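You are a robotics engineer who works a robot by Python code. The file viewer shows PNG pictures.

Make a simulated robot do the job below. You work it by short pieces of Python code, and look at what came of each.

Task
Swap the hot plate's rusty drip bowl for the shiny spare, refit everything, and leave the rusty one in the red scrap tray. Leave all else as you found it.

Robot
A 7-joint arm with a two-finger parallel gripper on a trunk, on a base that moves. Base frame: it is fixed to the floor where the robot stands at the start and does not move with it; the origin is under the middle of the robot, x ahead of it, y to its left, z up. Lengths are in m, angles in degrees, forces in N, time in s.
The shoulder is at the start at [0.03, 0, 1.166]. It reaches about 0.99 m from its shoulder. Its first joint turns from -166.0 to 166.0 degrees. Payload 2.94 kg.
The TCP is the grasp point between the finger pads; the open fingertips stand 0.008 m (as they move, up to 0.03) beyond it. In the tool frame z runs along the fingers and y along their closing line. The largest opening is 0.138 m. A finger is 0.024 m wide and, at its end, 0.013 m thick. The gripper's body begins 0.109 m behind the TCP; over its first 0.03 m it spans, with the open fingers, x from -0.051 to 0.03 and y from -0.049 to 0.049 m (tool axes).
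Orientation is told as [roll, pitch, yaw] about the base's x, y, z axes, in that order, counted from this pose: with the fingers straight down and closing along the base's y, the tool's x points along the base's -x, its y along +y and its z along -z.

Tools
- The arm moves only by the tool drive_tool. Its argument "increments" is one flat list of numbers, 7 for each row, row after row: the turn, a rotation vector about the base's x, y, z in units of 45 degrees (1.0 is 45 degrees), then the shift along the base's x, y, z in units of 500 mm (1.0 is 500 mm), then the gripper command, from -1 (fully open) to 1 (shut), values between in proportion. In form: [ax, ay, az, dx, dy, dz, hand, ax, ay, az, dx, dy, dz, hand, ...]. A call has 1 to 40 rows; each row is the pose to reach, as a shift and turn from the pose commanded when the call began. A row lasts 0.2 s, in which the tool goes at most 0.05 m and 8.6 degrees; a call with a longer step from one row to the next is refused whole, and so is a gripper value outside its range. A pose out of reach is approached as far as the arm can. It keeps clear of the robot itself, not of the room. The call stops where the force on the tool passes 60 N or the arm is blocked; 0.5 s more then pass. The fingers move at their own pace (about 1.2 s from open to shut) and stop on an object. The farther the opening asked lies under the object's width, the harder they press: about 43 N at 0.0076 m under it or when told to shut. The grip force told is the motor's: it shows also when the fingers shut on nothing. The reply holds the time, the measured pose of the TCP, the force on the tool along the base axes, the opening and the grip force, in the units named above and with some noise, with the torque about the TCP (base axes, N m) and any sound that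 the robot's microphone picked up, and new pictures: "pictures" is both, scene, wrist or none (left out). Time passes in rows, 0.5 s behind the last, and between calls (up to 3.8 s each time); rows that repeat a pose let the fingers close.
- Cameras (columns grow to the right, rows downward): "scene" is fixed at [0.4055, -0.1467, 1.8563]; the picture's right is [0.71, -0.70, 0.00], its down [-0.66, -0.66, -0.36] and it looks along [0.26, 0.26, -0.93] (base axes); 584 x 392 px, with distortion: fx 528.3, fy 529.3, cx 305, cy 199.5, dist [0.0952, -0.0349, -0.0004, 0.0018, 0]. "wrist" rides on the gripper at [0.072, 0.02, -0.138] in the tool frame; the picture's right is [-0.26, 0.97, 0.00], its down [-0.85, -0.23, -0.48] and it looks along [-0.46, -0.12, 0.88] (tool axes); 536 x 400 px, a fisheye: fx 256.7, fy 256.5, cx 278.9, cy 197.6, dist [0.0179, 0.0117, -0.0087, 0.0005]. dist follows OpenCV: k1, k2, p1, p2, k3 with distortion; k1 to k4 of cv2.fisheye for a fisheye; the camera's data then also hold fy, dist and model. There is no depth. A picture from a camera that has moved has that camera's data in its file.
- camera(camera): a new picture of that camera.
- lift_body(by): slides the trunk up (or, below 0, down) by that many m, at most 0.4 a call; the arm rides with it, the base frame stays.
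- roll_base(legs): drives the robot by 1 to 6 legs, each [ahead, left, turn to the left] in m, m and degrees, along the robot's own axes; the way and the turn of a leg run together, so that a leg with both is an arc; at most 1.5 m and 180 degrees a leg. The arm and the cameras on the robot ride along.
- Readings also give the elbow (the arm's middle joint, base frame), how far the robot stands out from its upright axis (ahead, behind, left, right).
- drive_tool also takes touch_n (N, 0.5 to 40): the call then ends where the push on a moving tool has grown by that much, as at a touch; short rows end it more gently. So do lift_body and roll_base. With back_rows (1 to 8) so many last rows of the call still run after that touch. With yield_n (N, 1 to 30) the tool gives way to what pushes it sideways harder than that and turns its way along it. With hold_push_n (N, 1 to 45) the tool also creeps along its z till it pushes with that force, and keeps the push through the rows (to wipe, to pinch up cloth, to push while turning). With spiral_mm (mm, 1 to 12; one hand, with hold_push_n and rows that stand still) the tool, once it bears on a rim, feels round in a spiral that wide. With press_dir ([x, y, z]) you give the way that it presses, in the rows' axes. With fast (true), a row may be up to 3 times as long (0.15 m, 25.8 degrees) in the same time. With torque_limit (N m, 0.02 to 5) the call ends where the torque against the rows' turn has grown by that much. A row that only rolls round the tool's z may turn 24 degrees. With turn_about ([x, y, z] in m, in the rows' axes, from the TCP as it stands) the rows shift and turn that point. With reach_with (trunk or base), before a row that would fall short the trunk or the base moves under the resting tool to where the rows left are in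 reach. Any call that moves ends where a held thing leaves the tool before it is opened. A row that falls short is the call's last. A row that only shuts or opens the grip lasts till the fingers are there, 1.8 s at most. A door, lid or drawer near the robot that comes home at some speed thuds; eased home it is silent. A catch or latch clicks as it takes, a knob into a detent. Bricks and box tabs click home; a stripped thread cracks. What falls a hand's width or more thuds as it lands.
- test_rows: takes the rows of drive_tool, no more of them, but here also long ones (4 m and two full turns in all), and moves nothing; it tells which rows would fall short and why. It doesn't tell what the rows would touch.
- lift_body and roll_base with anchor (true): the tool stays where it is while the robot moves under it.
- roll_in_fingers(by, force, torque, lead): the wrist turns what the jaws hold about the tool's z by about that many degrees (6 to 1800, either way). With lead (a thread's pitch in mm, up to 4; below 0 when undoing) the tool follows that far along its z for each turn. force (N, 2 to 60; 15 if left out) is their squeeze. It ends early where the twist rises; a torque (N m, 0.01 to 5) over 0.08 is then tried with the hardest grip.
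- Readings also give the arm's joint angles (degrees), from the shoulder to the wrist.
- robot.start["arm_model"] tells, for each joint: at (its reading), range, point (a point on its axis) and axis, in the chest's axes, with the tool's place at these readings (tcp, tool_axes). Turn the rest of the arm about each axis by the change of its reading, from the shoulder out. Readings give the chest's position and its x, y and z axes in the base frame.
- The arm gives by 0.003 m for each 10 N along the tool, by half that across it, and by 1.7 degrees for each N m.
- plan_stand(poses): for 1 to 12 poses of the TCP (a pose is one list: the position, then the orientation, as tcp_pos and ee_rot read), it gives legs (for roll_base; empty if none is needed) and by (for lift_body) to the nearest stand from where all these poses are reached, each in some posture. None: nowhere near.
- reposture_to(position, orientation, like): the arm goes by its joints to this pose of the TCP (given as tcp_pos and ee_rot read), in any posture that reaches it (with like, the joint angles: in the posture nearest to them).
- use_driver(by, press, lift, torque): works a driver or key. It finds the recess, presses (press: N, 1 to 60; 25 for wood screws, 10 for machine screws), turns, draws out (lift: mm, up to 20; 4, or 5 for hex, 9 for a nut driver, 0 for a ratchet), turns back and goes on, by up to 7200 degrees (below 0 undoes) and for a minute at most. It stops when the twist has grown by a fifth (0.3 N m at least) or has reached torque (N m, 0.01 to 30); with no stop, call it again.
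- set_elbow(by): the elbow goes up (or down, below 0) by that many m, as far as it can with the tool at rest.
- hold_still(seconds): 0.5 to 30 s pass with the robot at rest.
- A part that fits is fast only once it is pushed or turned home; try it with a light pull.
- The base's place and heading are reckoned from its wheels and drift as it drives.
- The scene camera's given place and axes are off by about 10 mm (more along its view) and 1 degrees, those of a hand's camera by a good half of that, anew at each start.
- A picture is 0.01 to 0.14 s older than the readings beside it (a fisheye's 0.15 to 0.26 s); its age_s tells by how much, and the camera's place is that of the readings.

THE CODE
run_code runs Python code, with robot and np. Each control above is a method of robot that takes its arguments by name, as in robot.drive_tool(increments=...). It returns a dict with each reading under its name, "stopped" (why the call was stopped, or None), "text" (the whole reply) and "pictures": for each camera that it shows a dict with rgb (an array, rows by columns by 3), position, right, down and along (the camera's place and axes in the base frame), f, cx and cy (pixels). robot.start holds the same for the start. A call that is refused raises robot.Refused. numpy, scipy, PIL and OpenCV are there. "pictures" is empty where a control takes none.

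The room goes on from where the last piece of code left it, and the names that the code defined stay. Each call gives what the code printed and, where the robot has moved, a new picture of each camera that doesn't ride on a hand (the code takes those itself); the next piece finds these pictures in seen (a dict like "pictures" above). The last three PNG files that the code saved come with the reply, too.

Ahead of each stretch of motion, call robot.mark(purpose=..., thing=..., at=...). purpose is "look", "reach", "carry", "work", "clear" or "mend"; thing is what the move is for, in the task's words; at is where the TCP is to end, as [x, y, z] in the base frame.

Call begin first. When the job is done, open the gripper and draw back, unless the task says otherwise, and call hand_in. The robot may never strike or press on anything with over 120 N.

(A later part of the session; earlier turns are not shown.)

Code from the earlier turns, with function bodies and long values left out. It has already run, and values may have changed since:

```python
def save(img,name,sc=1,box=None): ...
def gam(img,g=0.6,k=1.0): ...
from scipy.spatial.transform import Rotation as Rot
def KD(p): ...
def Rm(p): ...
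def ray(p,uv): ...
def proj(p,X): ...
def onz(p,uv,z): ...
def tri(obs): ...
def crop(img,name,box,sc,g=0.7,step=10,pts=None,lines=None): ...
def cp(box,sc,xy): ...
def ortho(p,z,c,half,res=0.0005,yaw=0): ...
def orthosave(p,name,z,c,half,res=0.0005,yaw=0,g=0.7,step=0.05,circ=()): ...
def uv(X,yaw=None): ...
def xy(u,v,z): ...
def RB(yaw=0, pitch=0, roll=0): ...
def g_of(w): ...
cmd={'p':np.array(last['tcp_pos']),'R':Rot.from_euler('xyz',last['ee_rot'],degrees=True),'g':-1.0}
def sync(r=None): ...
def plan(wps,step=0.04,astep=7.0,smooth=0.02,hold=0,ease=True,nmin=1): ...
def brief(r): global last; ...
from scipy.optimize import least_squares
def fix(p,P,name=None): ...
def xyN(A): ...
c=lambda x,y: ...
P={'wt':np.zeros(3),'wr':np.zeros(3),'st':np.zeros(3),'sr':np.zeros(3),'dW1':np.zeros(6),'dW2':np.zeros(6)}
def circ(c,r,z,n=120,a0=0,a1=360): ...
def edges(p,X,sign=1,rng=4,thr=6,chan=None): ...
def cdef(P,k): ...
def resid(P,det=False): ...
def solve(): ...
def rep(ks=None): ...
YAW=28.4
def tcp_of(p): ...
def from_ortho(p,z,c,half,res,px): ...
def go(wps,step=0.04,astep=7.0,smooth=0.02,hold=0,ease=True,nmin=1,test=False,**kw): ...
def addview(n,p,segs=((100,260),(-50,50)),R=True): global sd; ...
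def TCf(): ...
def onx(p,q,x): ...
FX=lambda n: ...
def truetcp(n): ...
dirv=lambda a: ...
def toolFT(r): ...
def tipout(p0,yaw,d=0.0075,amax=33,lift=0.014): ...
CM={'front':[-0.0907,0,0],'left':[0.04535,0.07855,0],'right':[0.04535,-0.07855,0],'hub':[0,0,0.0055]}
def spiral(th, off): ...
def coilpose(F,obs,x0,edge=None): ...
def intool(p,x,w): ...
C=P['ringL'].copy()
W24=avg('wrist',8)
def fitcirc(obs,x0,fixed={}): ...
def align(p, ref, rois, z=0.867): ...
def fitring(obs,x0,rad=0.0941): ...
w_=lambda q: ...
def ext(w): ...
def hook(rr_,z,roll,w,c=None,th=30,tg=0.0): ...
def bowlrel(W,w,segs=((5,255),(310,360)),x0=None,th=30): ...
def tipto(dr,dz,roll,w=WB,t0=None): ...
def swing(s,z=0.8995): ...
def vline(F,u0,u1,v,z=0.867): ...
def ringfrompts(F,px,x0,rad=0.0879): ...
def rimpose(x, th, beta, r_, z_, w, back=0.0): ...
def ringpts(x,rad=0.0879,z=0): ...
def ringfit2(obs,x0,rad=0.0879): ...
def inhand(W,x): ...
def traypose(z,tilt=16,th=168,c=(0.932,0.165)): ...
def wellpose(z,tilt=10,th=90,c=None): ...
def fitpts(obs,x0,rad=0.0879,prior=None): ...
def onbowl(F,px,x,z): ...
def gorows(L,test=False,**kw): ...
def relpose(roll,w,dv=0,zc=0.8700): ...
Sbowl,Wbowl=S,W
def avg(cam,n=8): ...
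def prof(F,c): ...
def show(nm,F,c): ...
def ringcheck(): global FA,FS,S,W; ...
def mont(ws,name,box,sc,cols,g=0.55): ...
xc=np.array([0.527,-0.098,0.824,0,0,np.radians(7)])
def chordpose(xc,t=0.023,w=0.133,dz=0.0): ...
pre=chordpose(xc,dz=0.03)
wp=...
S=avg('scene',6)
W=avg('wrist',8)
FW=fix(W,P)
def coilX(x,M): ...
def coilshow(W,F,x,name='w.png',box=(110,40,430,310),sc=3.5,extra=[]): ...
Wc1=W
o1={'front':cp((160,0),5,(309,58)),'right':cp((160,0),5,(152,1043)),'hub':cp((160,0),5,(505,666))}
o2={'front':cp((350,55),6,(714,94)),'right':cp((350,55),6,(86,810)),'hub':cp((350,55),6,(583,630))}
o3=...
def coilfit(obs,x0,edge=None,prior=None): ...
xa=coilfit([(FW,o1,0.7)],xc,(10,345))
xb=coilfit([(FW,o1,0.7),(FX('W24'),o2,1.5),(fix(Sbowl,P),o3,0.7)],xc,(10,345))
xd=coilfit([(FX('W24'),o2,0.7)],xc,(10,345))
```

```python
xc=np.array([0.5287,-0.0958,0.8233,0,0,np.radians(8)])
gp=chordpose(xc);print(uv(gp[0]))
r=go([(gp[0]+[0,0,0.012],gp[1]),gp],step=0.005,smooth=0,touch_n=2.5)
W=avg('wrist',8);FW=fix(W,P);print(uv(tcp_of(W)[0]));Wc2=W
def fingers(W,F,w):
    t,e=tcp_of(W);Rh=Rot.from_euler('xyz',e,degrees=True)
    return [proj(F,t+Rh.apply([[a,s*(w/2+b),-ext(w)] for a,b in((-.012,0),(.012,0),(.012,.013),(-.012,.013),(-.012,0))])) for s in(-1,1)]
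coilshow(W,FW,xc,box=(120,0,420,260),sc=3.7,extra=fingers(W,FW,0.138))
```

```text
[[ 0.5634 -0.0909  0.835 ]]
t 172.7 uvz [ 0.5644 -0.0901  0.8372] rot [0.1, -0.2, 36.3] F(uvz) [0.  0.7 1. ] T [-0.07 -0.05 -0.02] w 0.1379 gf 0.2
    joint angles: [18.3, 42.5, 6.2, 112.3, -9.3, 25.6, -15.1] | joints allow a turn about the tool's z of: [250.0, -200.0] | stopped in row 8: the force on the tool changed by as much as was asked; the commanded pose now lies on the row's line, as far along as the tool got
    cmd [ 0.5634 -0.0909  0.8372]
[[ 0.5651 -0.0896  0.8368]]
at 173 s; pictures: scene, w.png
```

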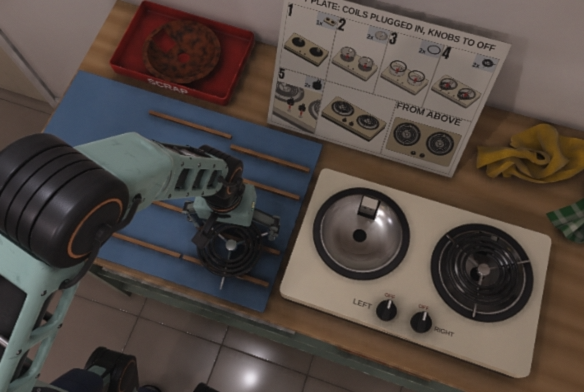

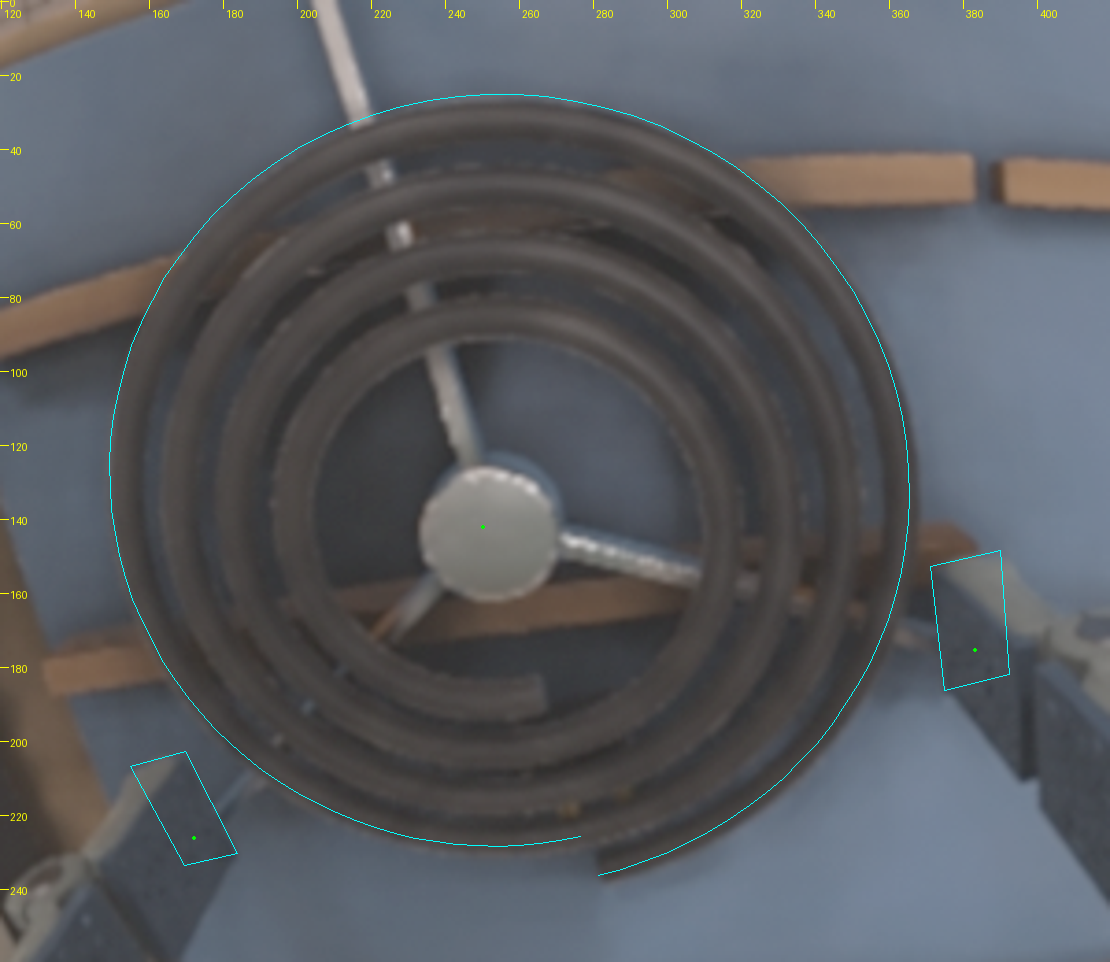

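```python
S=avg('scene',8);FS=fix(S,P)
mont([Sbowl,S],'s.png',(185,200,285,300),6,2)
T=[]
r=robot.hold_still(seconds=0.6);brief(r)
crop(W['rgb'],'w.png',(140,175,220,255),10,step=10,g=0.45)
crop(W['rgb'],'w0.png',(335,130,415,210),10,step=10,g=0.45)
```

```text
t 173.2 uvz [ 0.5644 -0.0901  0.8372] rot [0.1, -0.2, 36.3] F(uvz) [0.1 0.8 0.7] T [-0.03 -0.01 -0.01] w 0.1379 gf 0.7
    mean force: [-0.11, -0.12, 1.43] | joint angles: [18.3, 42.5, 6.2, 112.4, -9.3, 25.6, -15.1]
at 173 s; pictures: scene, s.png, w.png, w0.png
```

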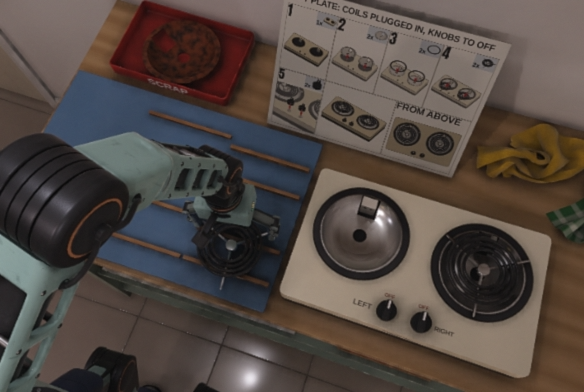

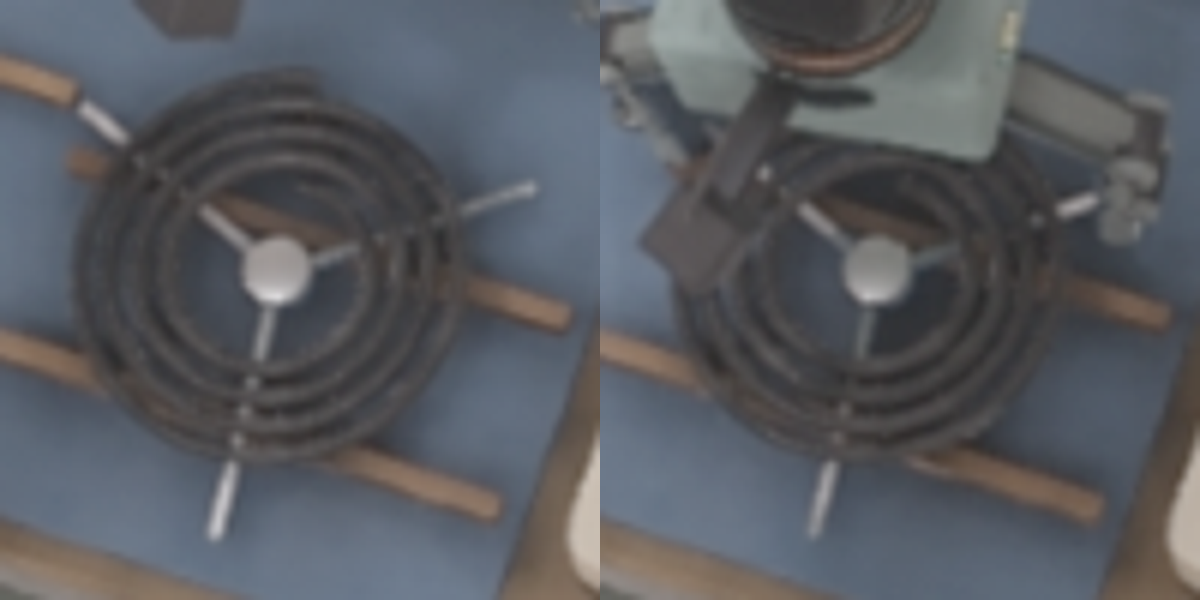

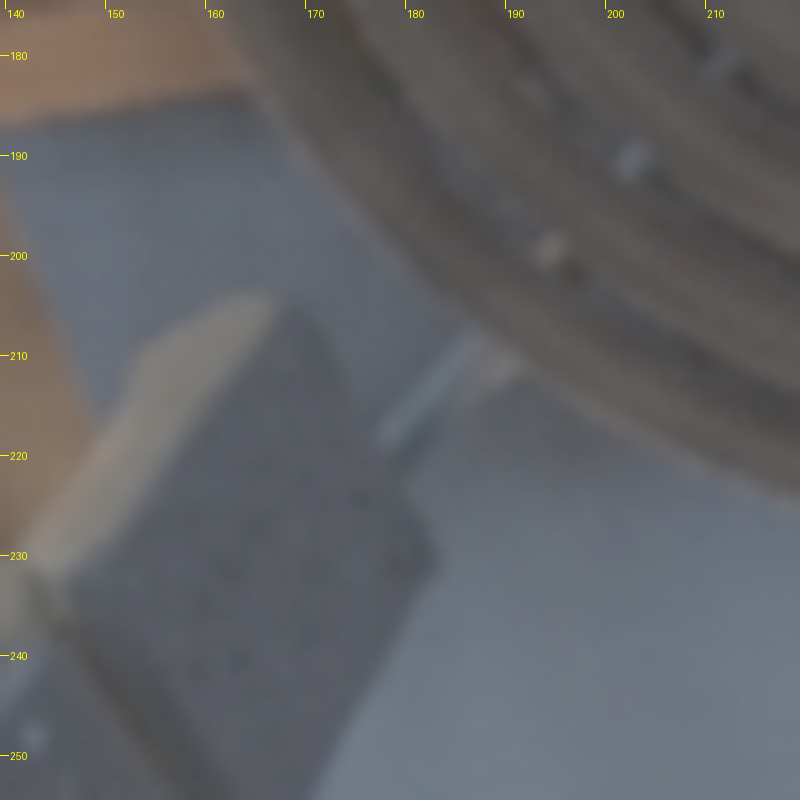

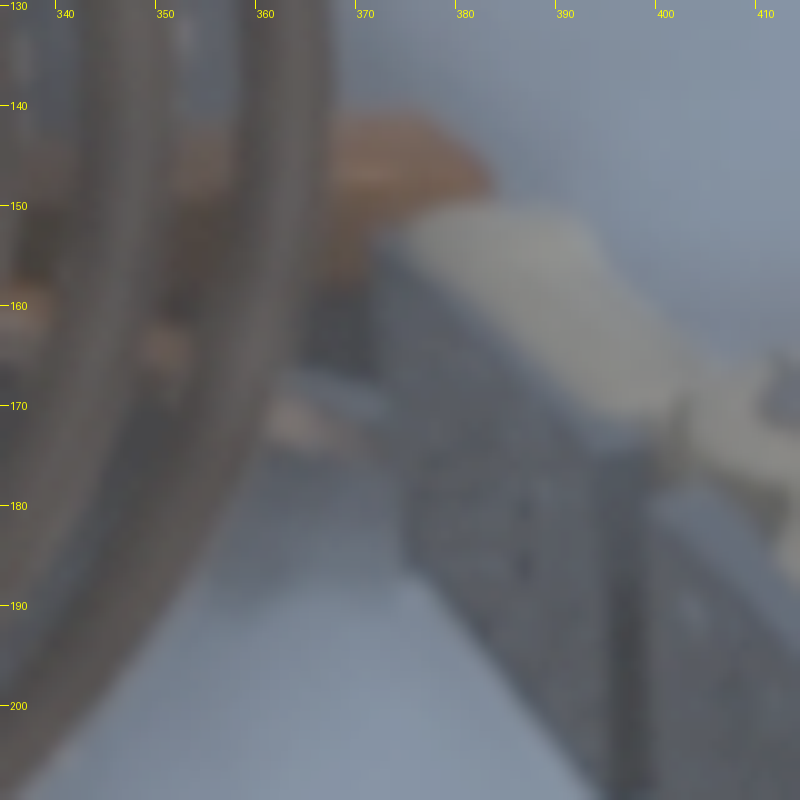

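```python
r=gorows([(cmd['p']+[0,0,0.0003],cmd['R'],g_of(0.130))]*3)
W=avg('wrist',8);FW=fix(W,P);print(uv(tcp_of(W)[0]));Wc3=W
coilshow(W,FW,xc,box=(120,0,420,260),sc=3.7,extra=fingers(W,FW,r['width']))
```

```text
t 174.2 uvz [ 0.5648 -0.09    0.8405] rot [0.5, -0.3, 36.4] F(uvz) [-0.5  1.3  8.2] T [0.18 0.05 0.01] w 0.1283 gf 4.8
    mean force: [-0.38, 0.51, 8.76] | joint angles: [18.7, 42.0, 6.7, 112.3, -9.1, 26.0, -15.4] | joints allow a turn about the tool's z of: [250.0, -200.0]
[[ 0.5657 -0.0914  0.841 ]]
at 174 s; pictures: scene, w.png
```

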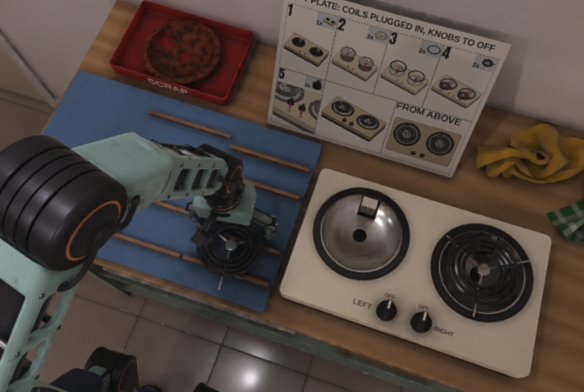

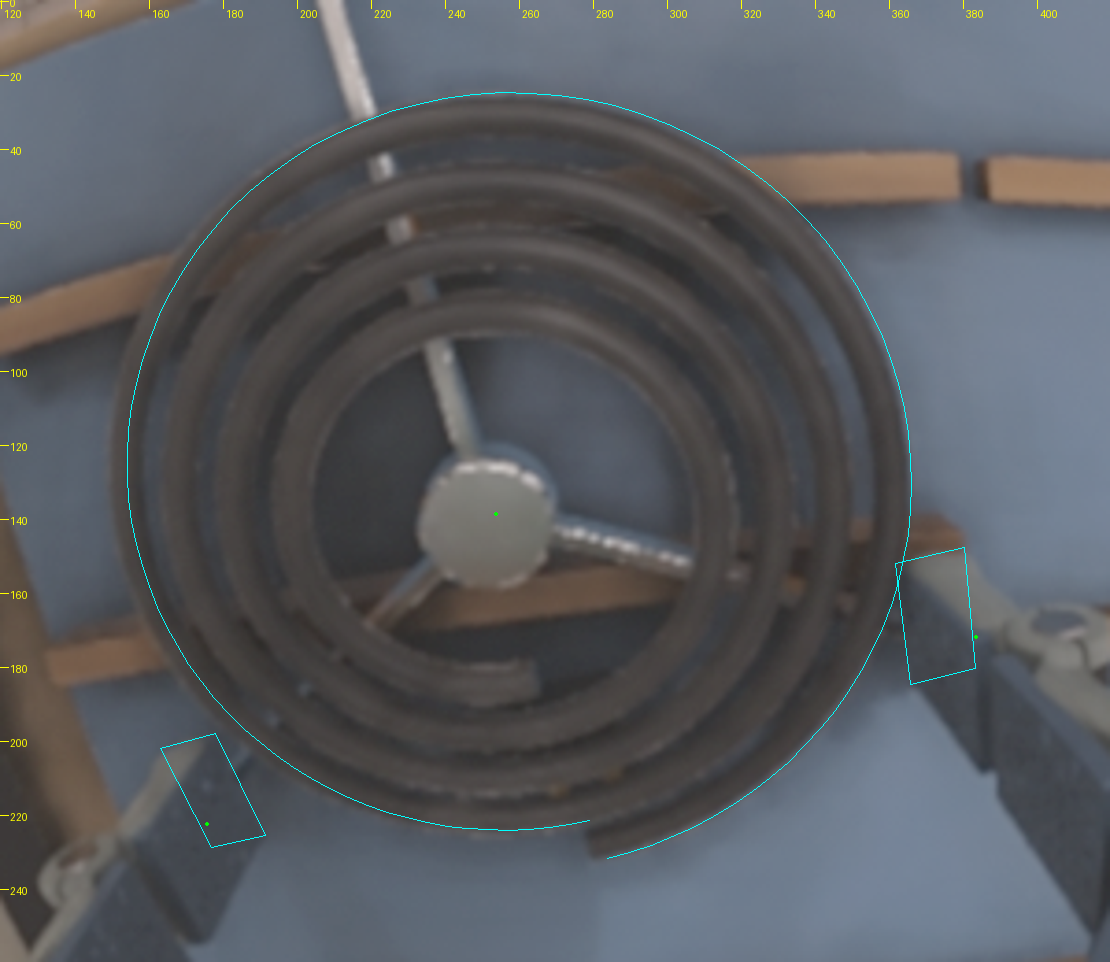

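```python
r=gorows([(cmd['p']+[0,0,0.0022],cmd['R'],g_of(0.122))]*3)
W=avg('wrist',8);FW=fix(W,P);print(uv(tcp_of(W)[0]));Wc4=W
coilshow(W,FW,xc,box=(120,0,420,260),sc=3.7,extra=fingers(W,FW,r['width']))
```

```text
t 174.9 uvz [ 0.5657 -0.0889  0.8435] rot [0.4, -0.4, 36.2] F(uvz) [3.3 0.4 8.7] T [ 0.35  0.07 -0.07] w 0.1257 gf 16.0
    mean force: [2.33, 1.17, 8.4] | joint angles: [18.8, 41.8, 6.7, 112.3, -9.0, 26.1, -15.4] | joints allow a turn about the tool's z of: [250.0, -200.0]
[[ 0.5661 -0.0895  0.8435]]
at 175 s; pictures: scene, w.png
```

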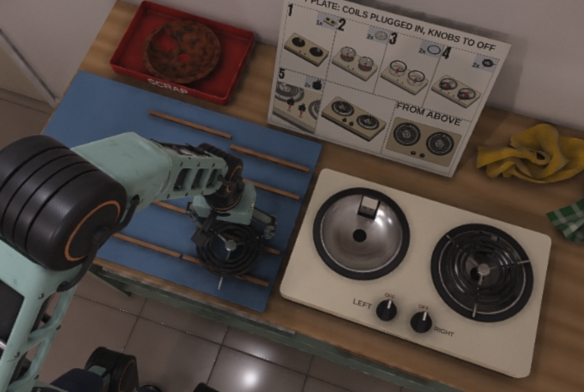

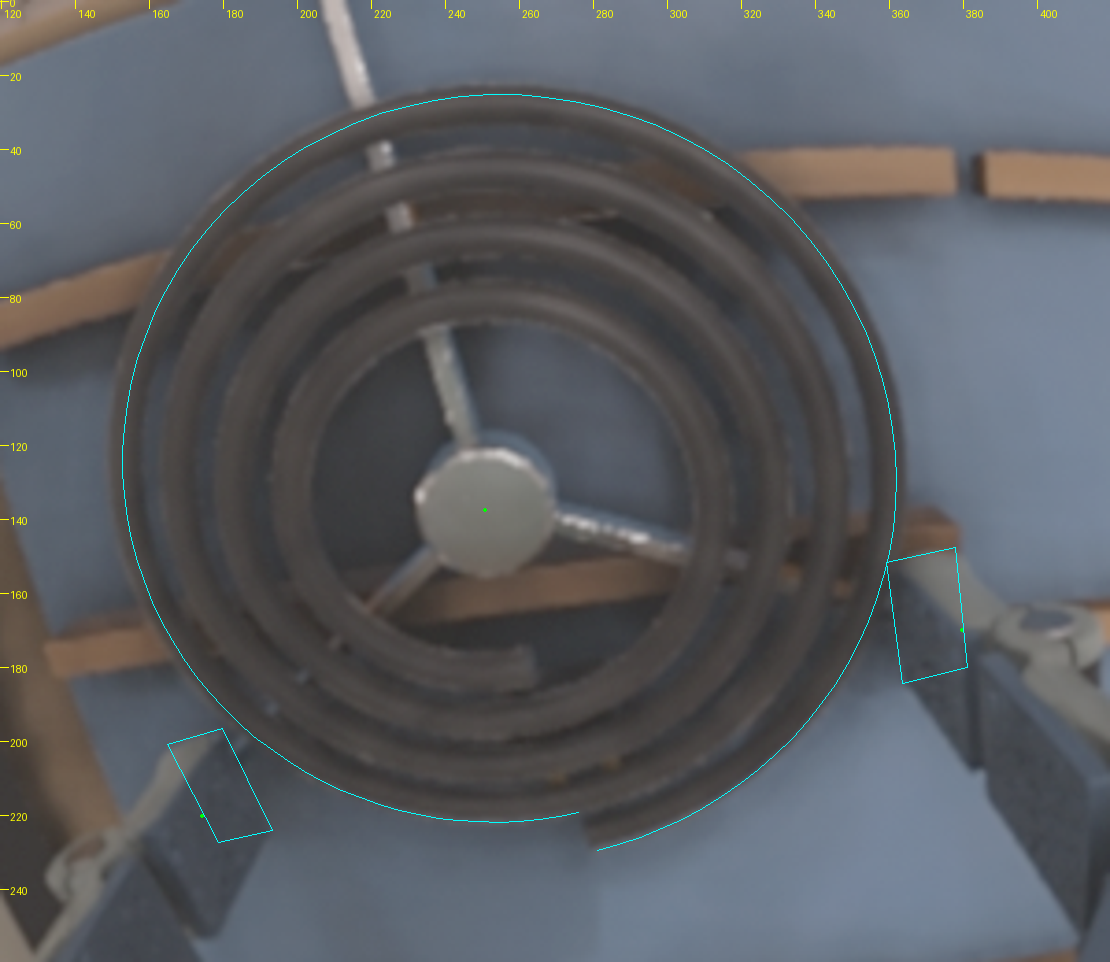

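```python
robot.mark(purpose='carry',thing='left coil',at=xy(C[0]+0.036,C[1],0.895).tolist())
p0=cmd['p'].copy()
r=gorows([(p0+[0,0,z],cmd['R'],g_of(0.1185)) for z in(0.002,0.004,0.007,0.011,0.016,0.02)])
W=avg('wrist',8);FW=fix(W,P);print(uv(tcp_of(W)[0]));Wc5=W
coilshow(W,FW,xc+[0,0,0.017,0,0,0],box=(120,0,420,260),sc=3.7,extra=fingers(W,FW,r['width']))
```

```text
t 176.1 uvz [ 0.5629 -0.0901  0.8526] rot [0.3, -0.1, 36.3] F(uvz) [-0.5  0.3 -0.2] T [ 0.   -0.04 -0.01] w 0.1171 gf 0.1
    joint angles: [18.8, 40.3, 6.7, 112.7, -9.0, 27.5, -15.5] | joints allow a turn about the tool's z of: [250.0, -200.0] | stopped in row 5: the held thing left the tool; the commanded pose is now the measured one
stopped near row 3
[[ 0.5632 -0.0902  0.8528]]
at 176 s; pictures: scene, w.png
```

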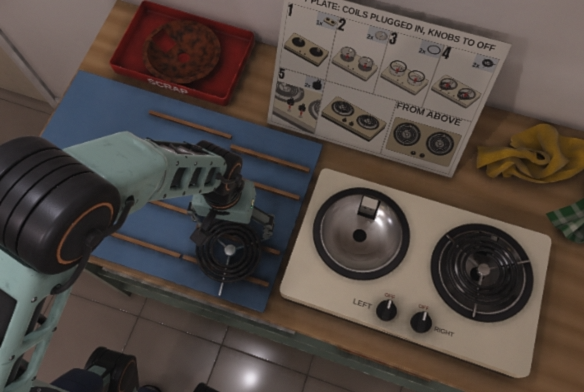

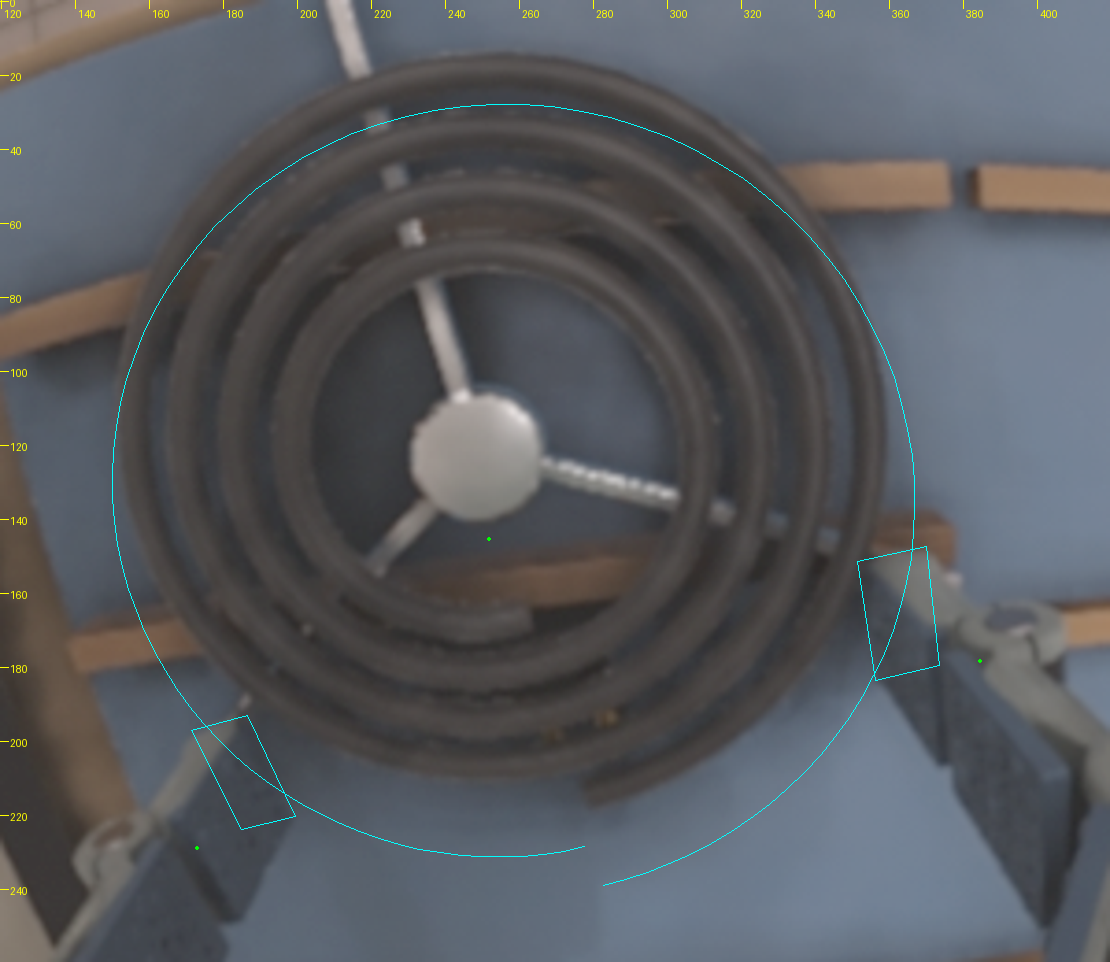

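```python
cmd['p']=(np.array(r['tcp_pos'])+tcp_of(W)[0])/2-xy(0.0005,0.0004,0);cmd['R']=Rot.from_euler('xyz',[0.2,0.0,36.4],degrees=True)
S=avg('scene',8);FS=fix(S,P)
crop(S['rgb'],'s.png',(185,200,285,300),9,step=10,g=0.55)
orthosave(FW,'o.png',0.8245,xy(0.518,-0.097,0),(0.1,0.1),0.0002,yaw=YAW,step=0.01,g=0.5)
hb=fitcirc([(FW,((0,45),(85,170),(205,290),(325,360)),-1,6,None)],[0.5185,-0.097,0.8305,0.0113],{2:0.8305})
```

```text
circle [ 0.5183 -0.0976  0.8305  0.0111] n [82] rms px 0.3388153847874298
at 176 s; pictures: s.png, o.png
```

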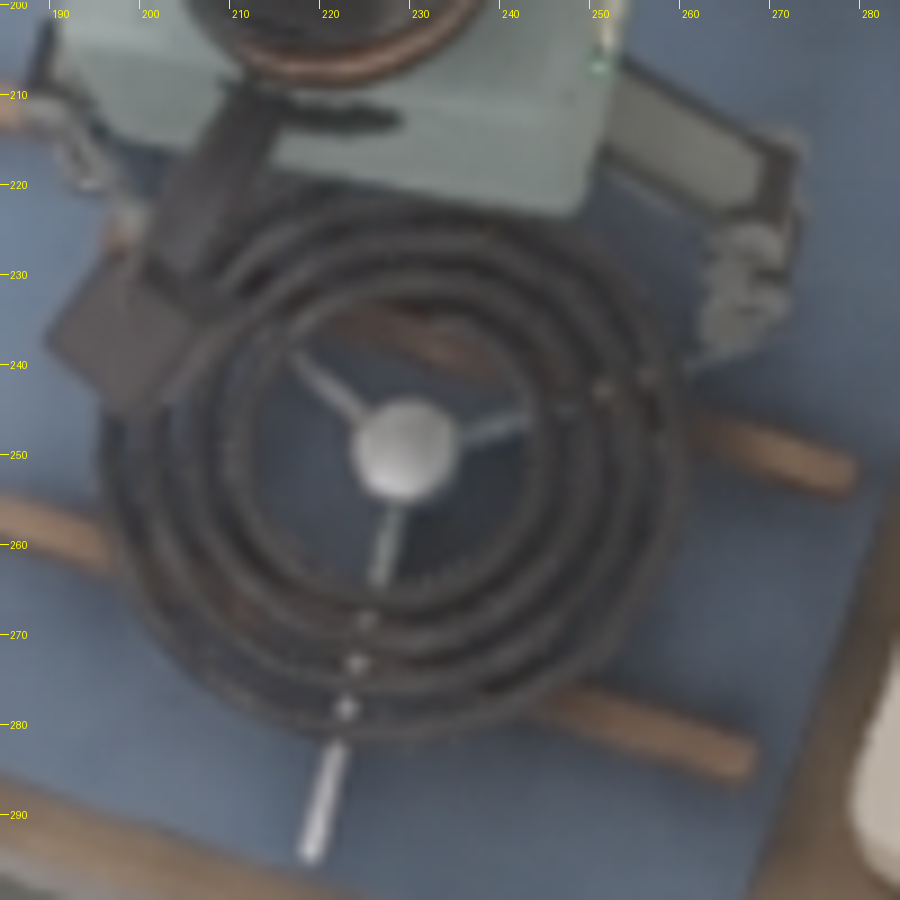

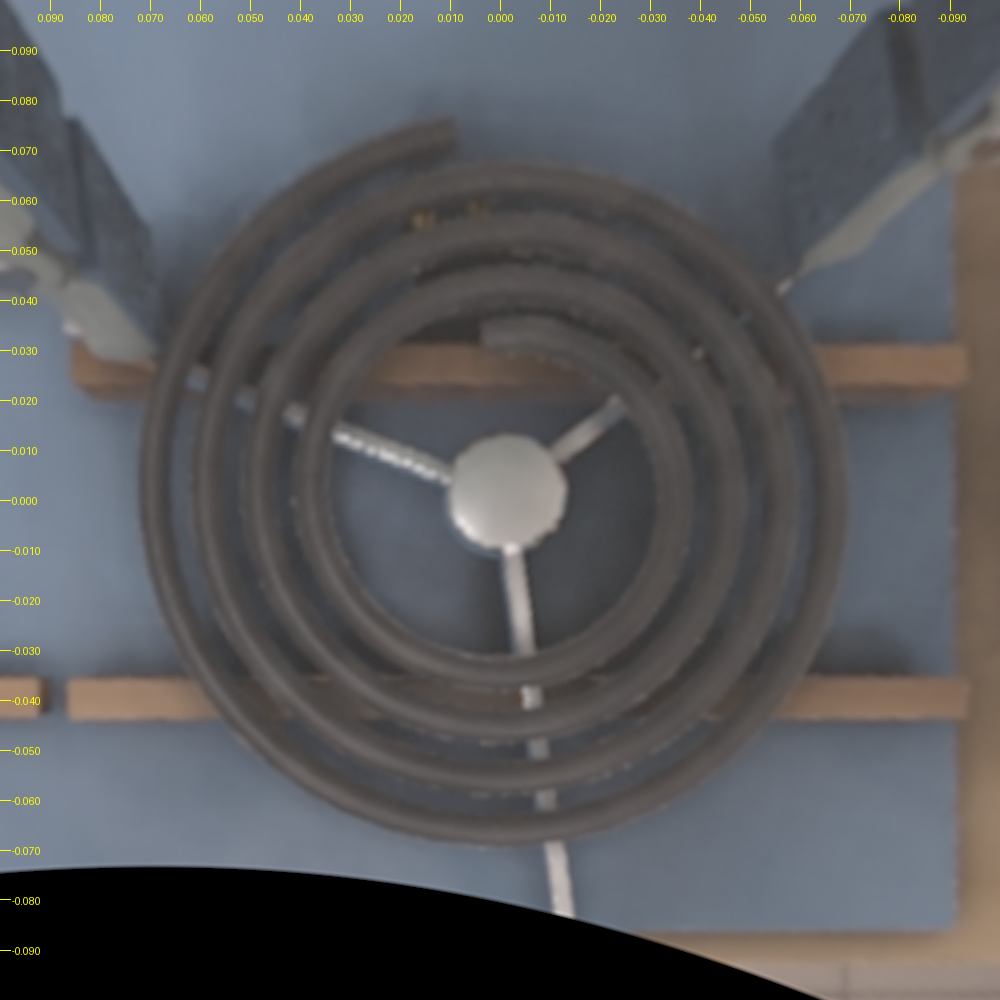

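```python
def tubefit(Fs,x0,pts=[],a0=15,a1=1400,prior=None,verbose=True):
    # fit by the outer and inner silhouettes of the spiral (tube radius TR) plus marked points
    x0=np.array(x0,float);TR=0.0030
    def cur(x,k,n):
        th=np.linspace(8,352,n)
        return coilX(x,spiral(th,TR)) if k==0 else coilX(x,spiral(th+1080,-TR))
    for rng in(4,2,1.5):
        EE=[(F,k,edges(F,cur(x0,k,70),sg*(1 if k==0 else -1),rng,thr,ch),wt) for F,ks,sg,thr,ch,wt in Fs for k in ks]
        def f(x):
            r=[(proj(F,coilX(x,[CM[k] if isinstance(k,str) else k]))[0]-q)/sg for F,k,q,sg in pts]
            for F,k,E,wt in EE:
                if len(E)==0: continue
                Q=proj(F,cur(x,k,1500));i=np.clip(np.linalg.norm(E[:,None]-Q[None],axis=2).argmin(1),1,len(Q)-2)
                t=Q[i+1]-Q[i-1];t/=np.linalg.norm(t,axis=1,keepdims=True);e=E-Q[i];r.append((e[:,0]*t[:,1]-e[:,1]*t[:,0])/wt)
            if prior: r.append(prior(x))
            return np.concatenate(r)
        s=least_squares(f,x0,x_scale=[.01]*3+[.1]*3,loss='cauchy');x0=s.x
    print('coil',s.x[:3],np.degrees(s.x[3:]),'n',[len(e[2]) for e in EE],'med',np.median(np.abs(s.fun)).round(2));return s.x
chb=(-1,0,1.)
x1=tubefit([(fix(Wc1,P),(0,1),1,1.5,chb,1.0)],xc,[(fix(Wc1,P),k,q,0.7) for k,q in o1.items()])
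pts=[(FW,'hub',(248.3,122.7),0.7),(FW,'left',(378.5,156),1.0),(FS,'front',cp((185,200),9,(310,862)),0.4),(FS,'hub',cp((185,200),9,(405,450)),0.4)]
x2=tubefit([(FW,(0,1),1,1.5,chb,1.0)],[0.5175,-0.0975,0.8295,0,-0.1,0.14],pts)
coilshow(W,FW,x2,box=(120,0,420,260),sc=3.7,extra=fingers(W,FW,r['width']))
```

```text
coil [ 0.5298 -0.0964  0.8237] [ 0.1154 -0.0926  8.0453] n [59, 29] med 0.2
coil [ 0.5178 -0.097   0.8319] [0.1641 0.6511 9.0627] n [60, 21] med 0.2
at 176 s; pictures: w.png
```

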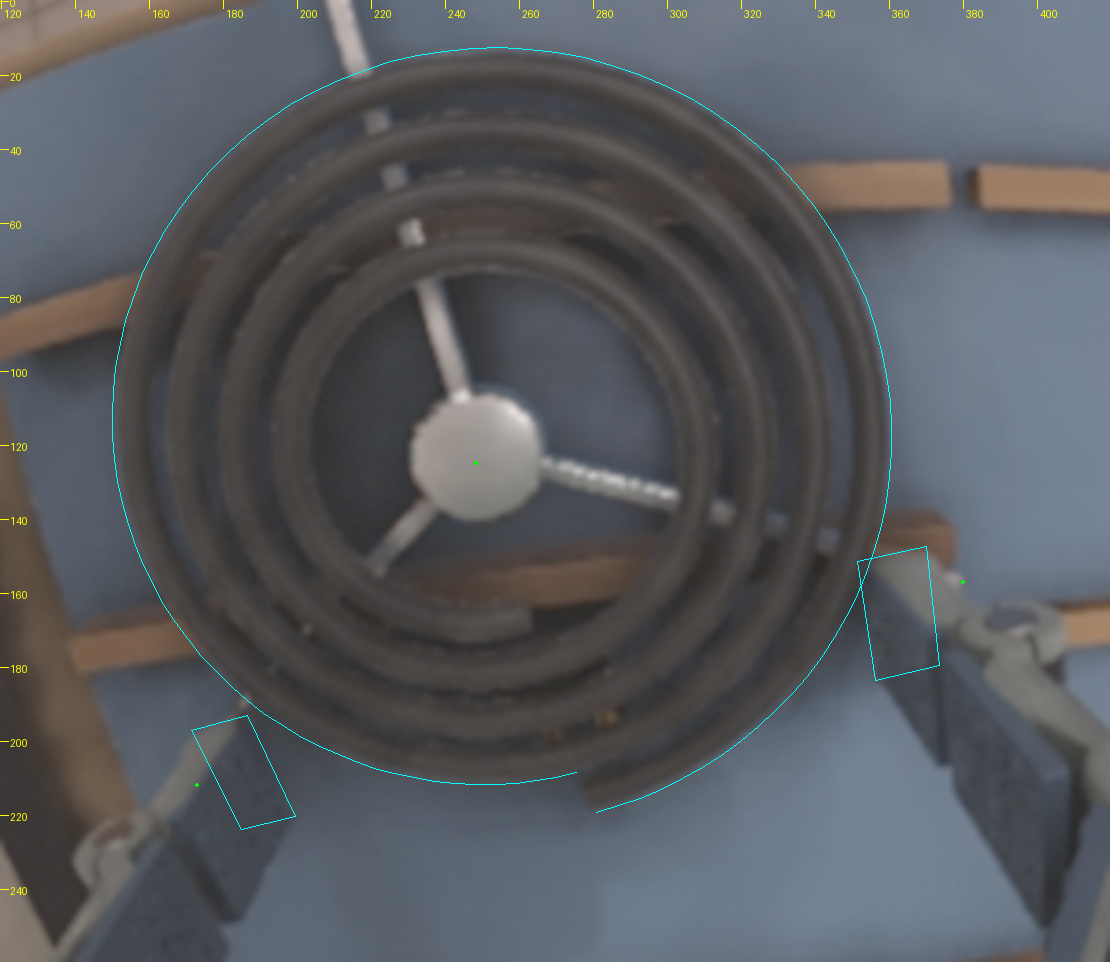

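```python
robot.mark(purpose='mend',thing='left coil, gripped anew',at=xy(0.5405,-0.0934,0.838).tolist())
p0=cmd['p'].copy()
r=gorows([(p0+[0,0,0.001],cmd['R'],g_of(0.128)),(p0+xy(-0.002,0,0.002),cmd['R'],-1),(xy(0.553,-0.0917,0.8565),RB(8.5,-2),-1),(xy(0.543,-0.093,0.8565),RB(9,-4),-1),(xy(0.539,-0.0936,0.856),RB(9,-5),-1)])
S=avg('scene',8);FS=fix(S,P);W=avg('wrist',8);FW=fix(W,P);print(uv(tcp_of(W)[0]),tcp_of(W)[1]);Wc6=W
crop(W['rgb'],'w.png',(140,0,400,260),4.2,step=10,g=0.55)
crop(S['rgb'],'s.png',(185,200,285,300),9,step=10,g=0.55)
```

```text
t 177.6 uvz [ 0.5397 -0.0929  0.8562] rot [0.1, -4.9, 37.5] F(uvz) [-0.2  1.  -0.7] T [0.03 0.03 0.  ] w 0.1381 gf 0.0
    joint angles: [23.2, 36.6, 8.7, 121.3, -9.0, 18.3, -19.0] | joints allow a turn about the tool's z of: [260.0, -200.0]
[[ 0.5408 -0.0936  0.8547]] [ 0.1868 -4.9343 37.4189]
at 178 s; pictures: scene, w.png, s.png
```

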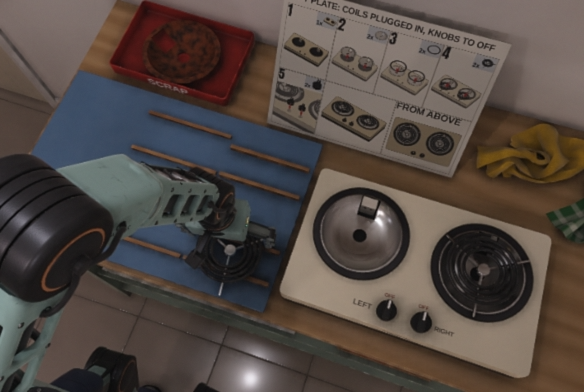

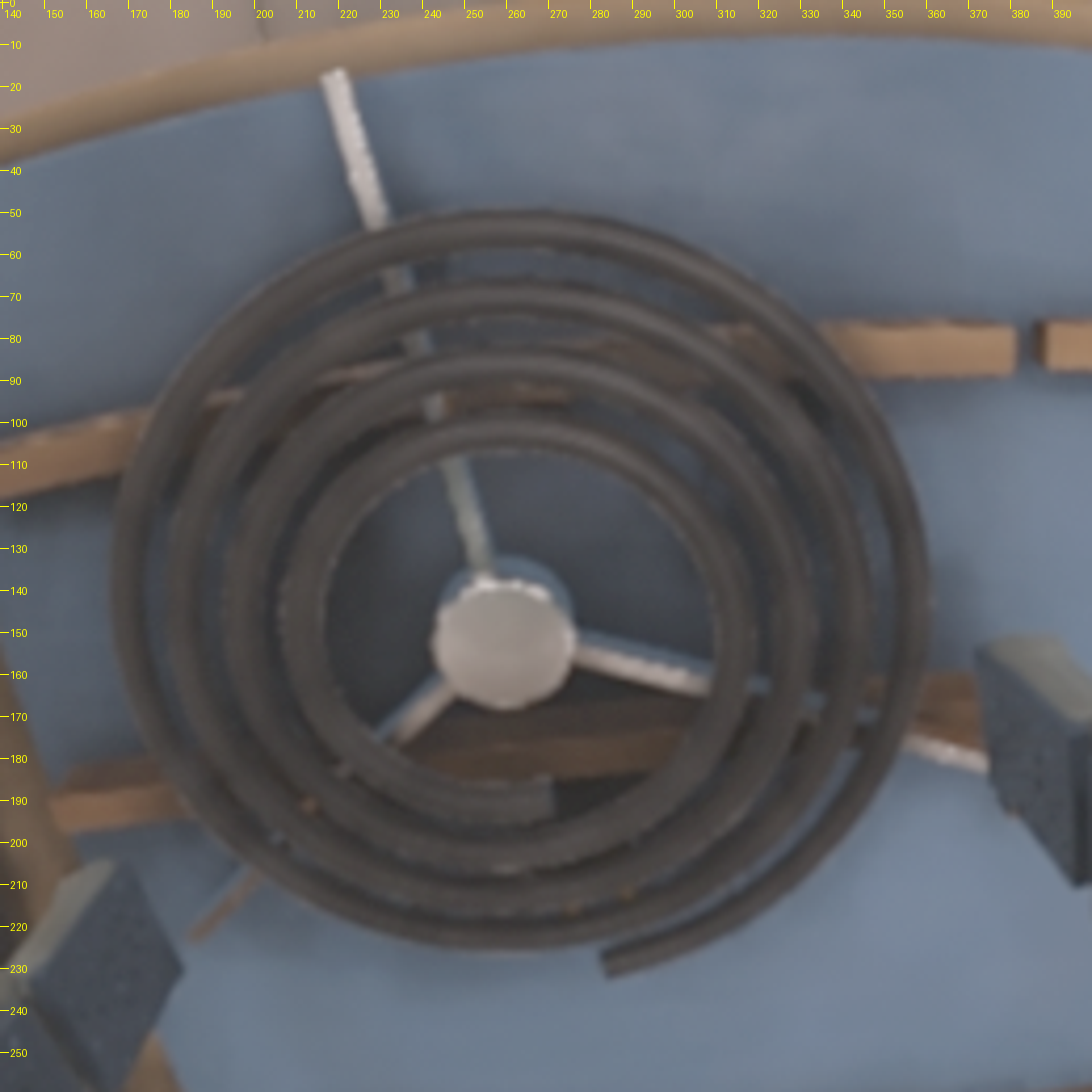

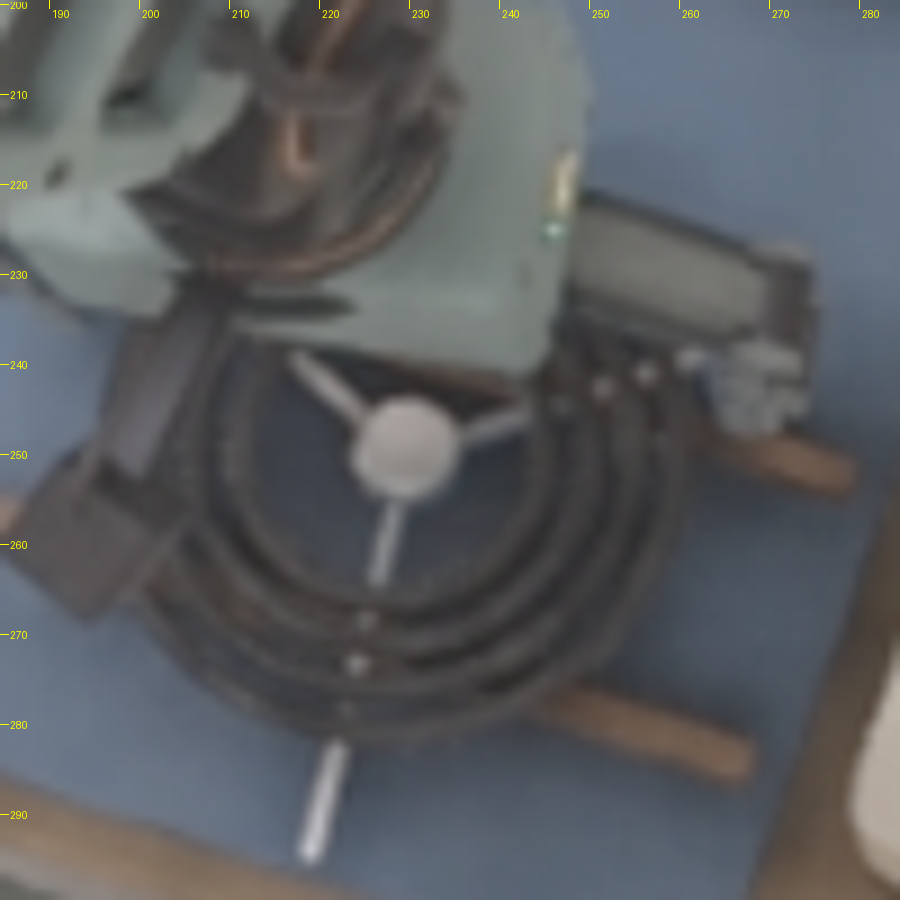

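```python
b_=(140,0)
pts=[(FW,'hub',cp(b_,4.2,(504,644)),0.7),(FW,'front',cp(b_,4.2,(333,69)),0.7),(FW,'right',cp(b_,4.2,(191,938)),1.0)]
x3=tubefit([(FW,(0,1),1,1.5,chb,1.0)],[0.5185,-0.0975,0.824,0,0,0.15],pts)
x4=tubefit([(FW,(0,1),1,1.5,chb,1.0)],x3,pts+[(FS,'front',cp((185,200),9,(310,862)),0.4),(FS,'hub',cp((185,200),9,(405,448)),0.4)])
def handincoil(W,x,w):
    t,e=tcp_of(W);Rh=Rot.from_euler('xyz',e,degrees=True);Rc=Rot.from_rotvec(x[3:])
    for s in(1,-1): print('front corner',s,Rc.inv().apply(uv(t+Rh.apply([-0.012,s*w/2,-ext(w)]))[0]-x[:3]))
    print('hand in coil',(Rc.inv()*Rot.from_euler('z',-YAW,degrees=True)*Rh).as_euler('xyz',degrees=True))
handincoil(W,x3,0.138)
coilshow(W,FW,x3,box=(120,0,420,260),sc=3.7,extra=fingers(W,FW,0.138))
```

```text
coil [ 0.5191 -0.0975  0.8264] [0.2475 0.5278 7.8666] n [59, 32] med 0.19
coil [ 0.519  -0.0975  0.8264] [0.2584 0.5032 7.8424] n [60, 32] med 0.2
front corner 1 [0.0092 0.0698 0.0186]
front corner -1 [ 0.012  -0.0682  0.0189]
hand in coil [-0.1076 -5.4376  1.1788]
at 178 s; pictures: w.png
```

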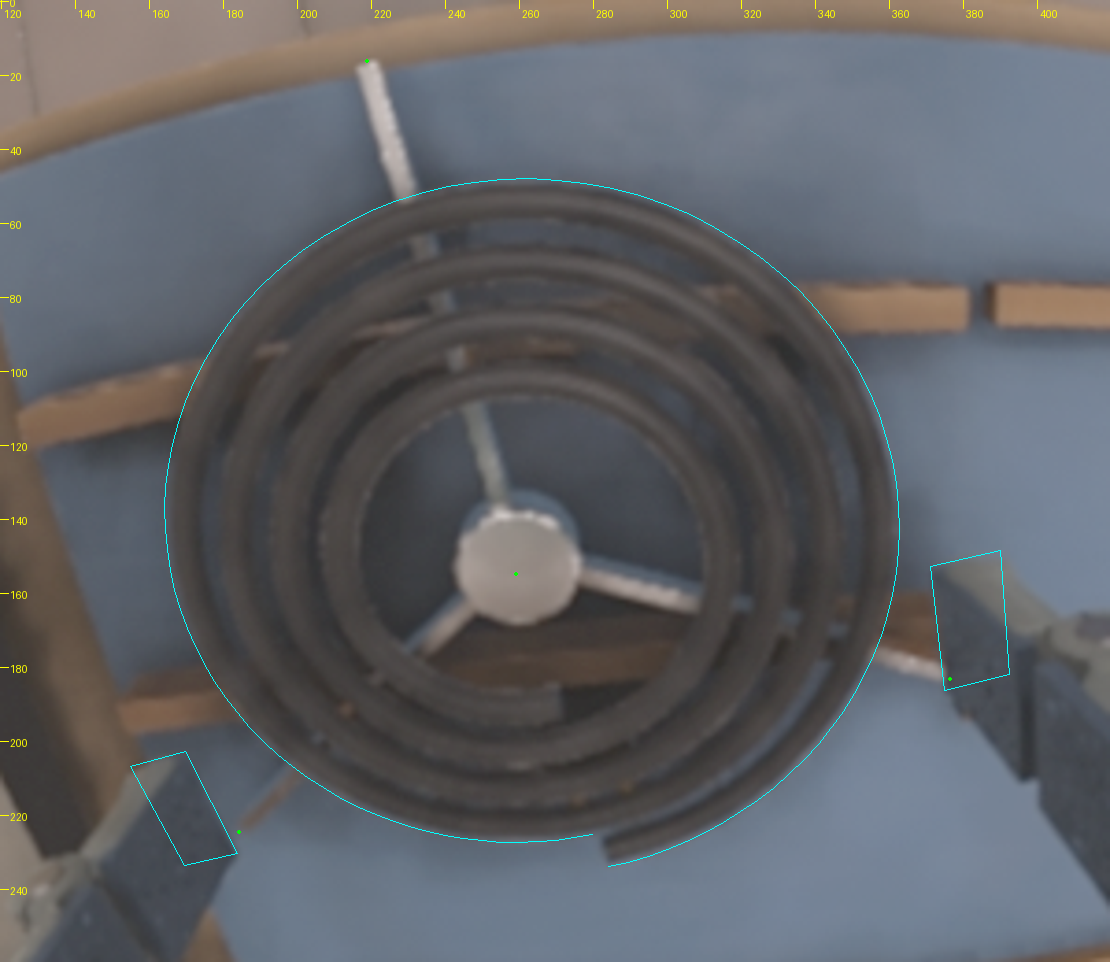

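```python
Rg=RB(7.9);pg=cmd['p']+Rg.apply([0.0017,-0.0008,0])
r=go([(np.r_[pg[:2],0.848],Rg)],nmin=3)
r=go([(np.r_[pg[:2],0.8345],Rg)],step=0.003,touch_n=2.5)
W=avg('wrist',8);FW=fix(W,P);print(uv(tcp_of(W)[0]),tcp_of(W)[1]);Wc7=W
x5=tubefit([(FW,(0,1),1,1.5,chb,1.0)],x3,prior=lambda x:(x[3:]-x3[3:])/0.02);handincoil(W,x5,0.138)
coilshow(W,FW,x5,box=(120,0,420,260),sc=3.7,extra=fingers(W,FW,0.138))
```

```text
t 178.6 uvz [ 0.5401 -0.0927  0.8475] rot [0.0, 0.1, 36.2] F(uvz) [-0.3  1.3 -0.5] T [ 0.01 -0.02 -0.02] w 0.1381 gf 0.1
    joint angles: [19.5, 39.2, 6.1, 116.7, -9.3, 24.6, -16.1] | joints allow a turn about the tool's z of: [250.0, -200.0]
    cmd [ 0.5408 -0.0942  0.848 ]
t 180.1 uvz [ 0.5409 -0.0926  0.8346] rot [0.0, 0.0, 36.2] F(uvz) [ 0.5 -0.6 -0.8] T [-0.02 -0.02 -0.02] w 0.1381 gf 0.1
    joint angles: [19.1, 41.1, 5.7, 116.4, -9.6, 22.9, -15.8] | joints allow a turn about the tool's z of: [250.0, -200.0]
    cmd [ 0.5408 -0.0942  0.8345]
[[ 0.5429 -0.0939  0.8367]] [ 0.0801  0.0984 36.3293]
coil [ 0.519  -0.0979  0.8286] [0.2529 0.412  7.7886] n [60, 23] med 0.19
front corner 1 [ 0.0121  0.0697 -0.0006]
front corner -1 [ 0.0124 -0.0683 -0.0001]
hand in coil [-0.201  -0.2945  0.1411]
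at 180 s; pictures: scene, w.png
```

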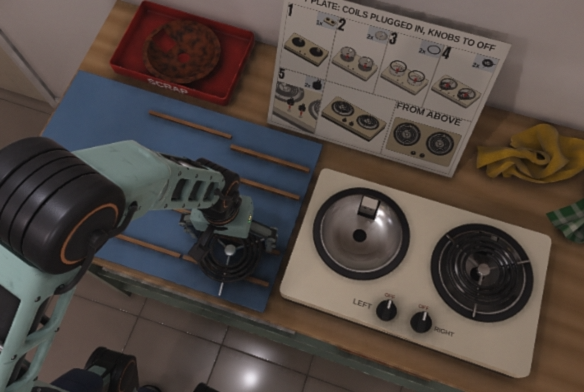

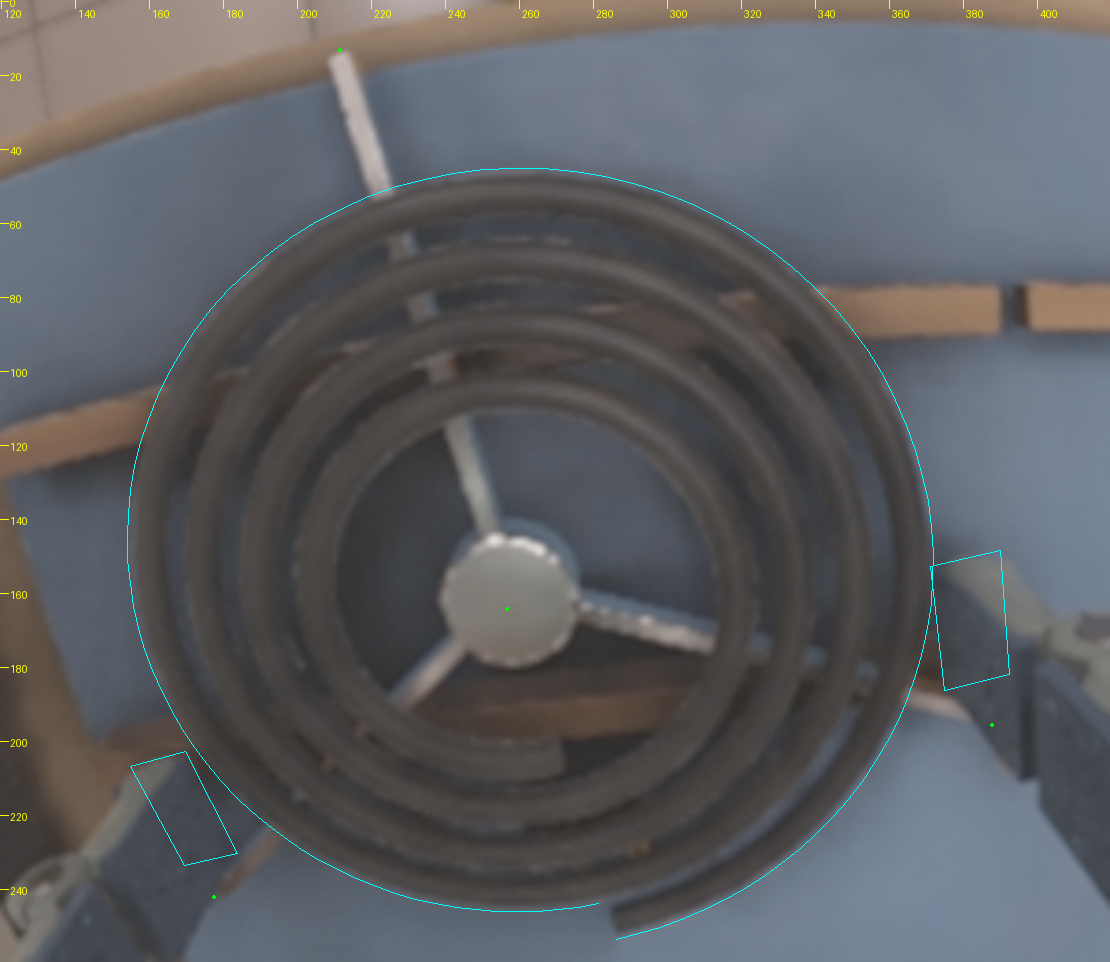

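```python
p1=cmd['p']+Rg.apply([-0.012,0,0]);p1[2]=0.8318
r=go([(p1,)],step=0.003,touch_n=2.5)
W=avg('wrist',8);FW=fix(W,P);print(uv(tcp_of(W)[0]),tcp_of(W)[1]);Wc8=W
x6=tubefit([(FW,(0,1),1,1.5,chb,1.0)],x3,prior=lambda x:(x[3:]-x3[3:])/0.02);handincoil(W,x6,0.138)
coilshow(W,FW,x6,box=(120,0,420,280),sc=3.7,extra=fingers(W,FW,0.138))
```

```text
t 181.5 uvz [ 0.5312 -0.0962  0.8315] rot [0.0, 0.0, 36.2] F(uvz) [ 0.9 -0.3  0.1] T [-0.    0.01 -0.02] w 0.1381 gf 0.0
    joint angles: [19.7, 40.7, 5.5, 118.4, -9.8, 21.3, -16.2] | joints allow a turn about the tool's z of: [250.0, -200.0]
    cmd [ 0.5289 -0.0958  0.8318]
[[ 0.5318 -0.0961  0.8311]] [ 0.0498  0.0772 36.2895]
coil [ 0.5178 -0.0982  0.8261] [0.2905 0.4227 7.7224] n [58, 27] med 0.2
front corner 1 [ 0.0019  0.0691 -0.004 ]
front corner -1 [ 0.0023 -0.0689 -0.0033]
hand in coil [-0.2694 -0.3238  0.1677]
at 182 s; pictures: scene, w.png
```

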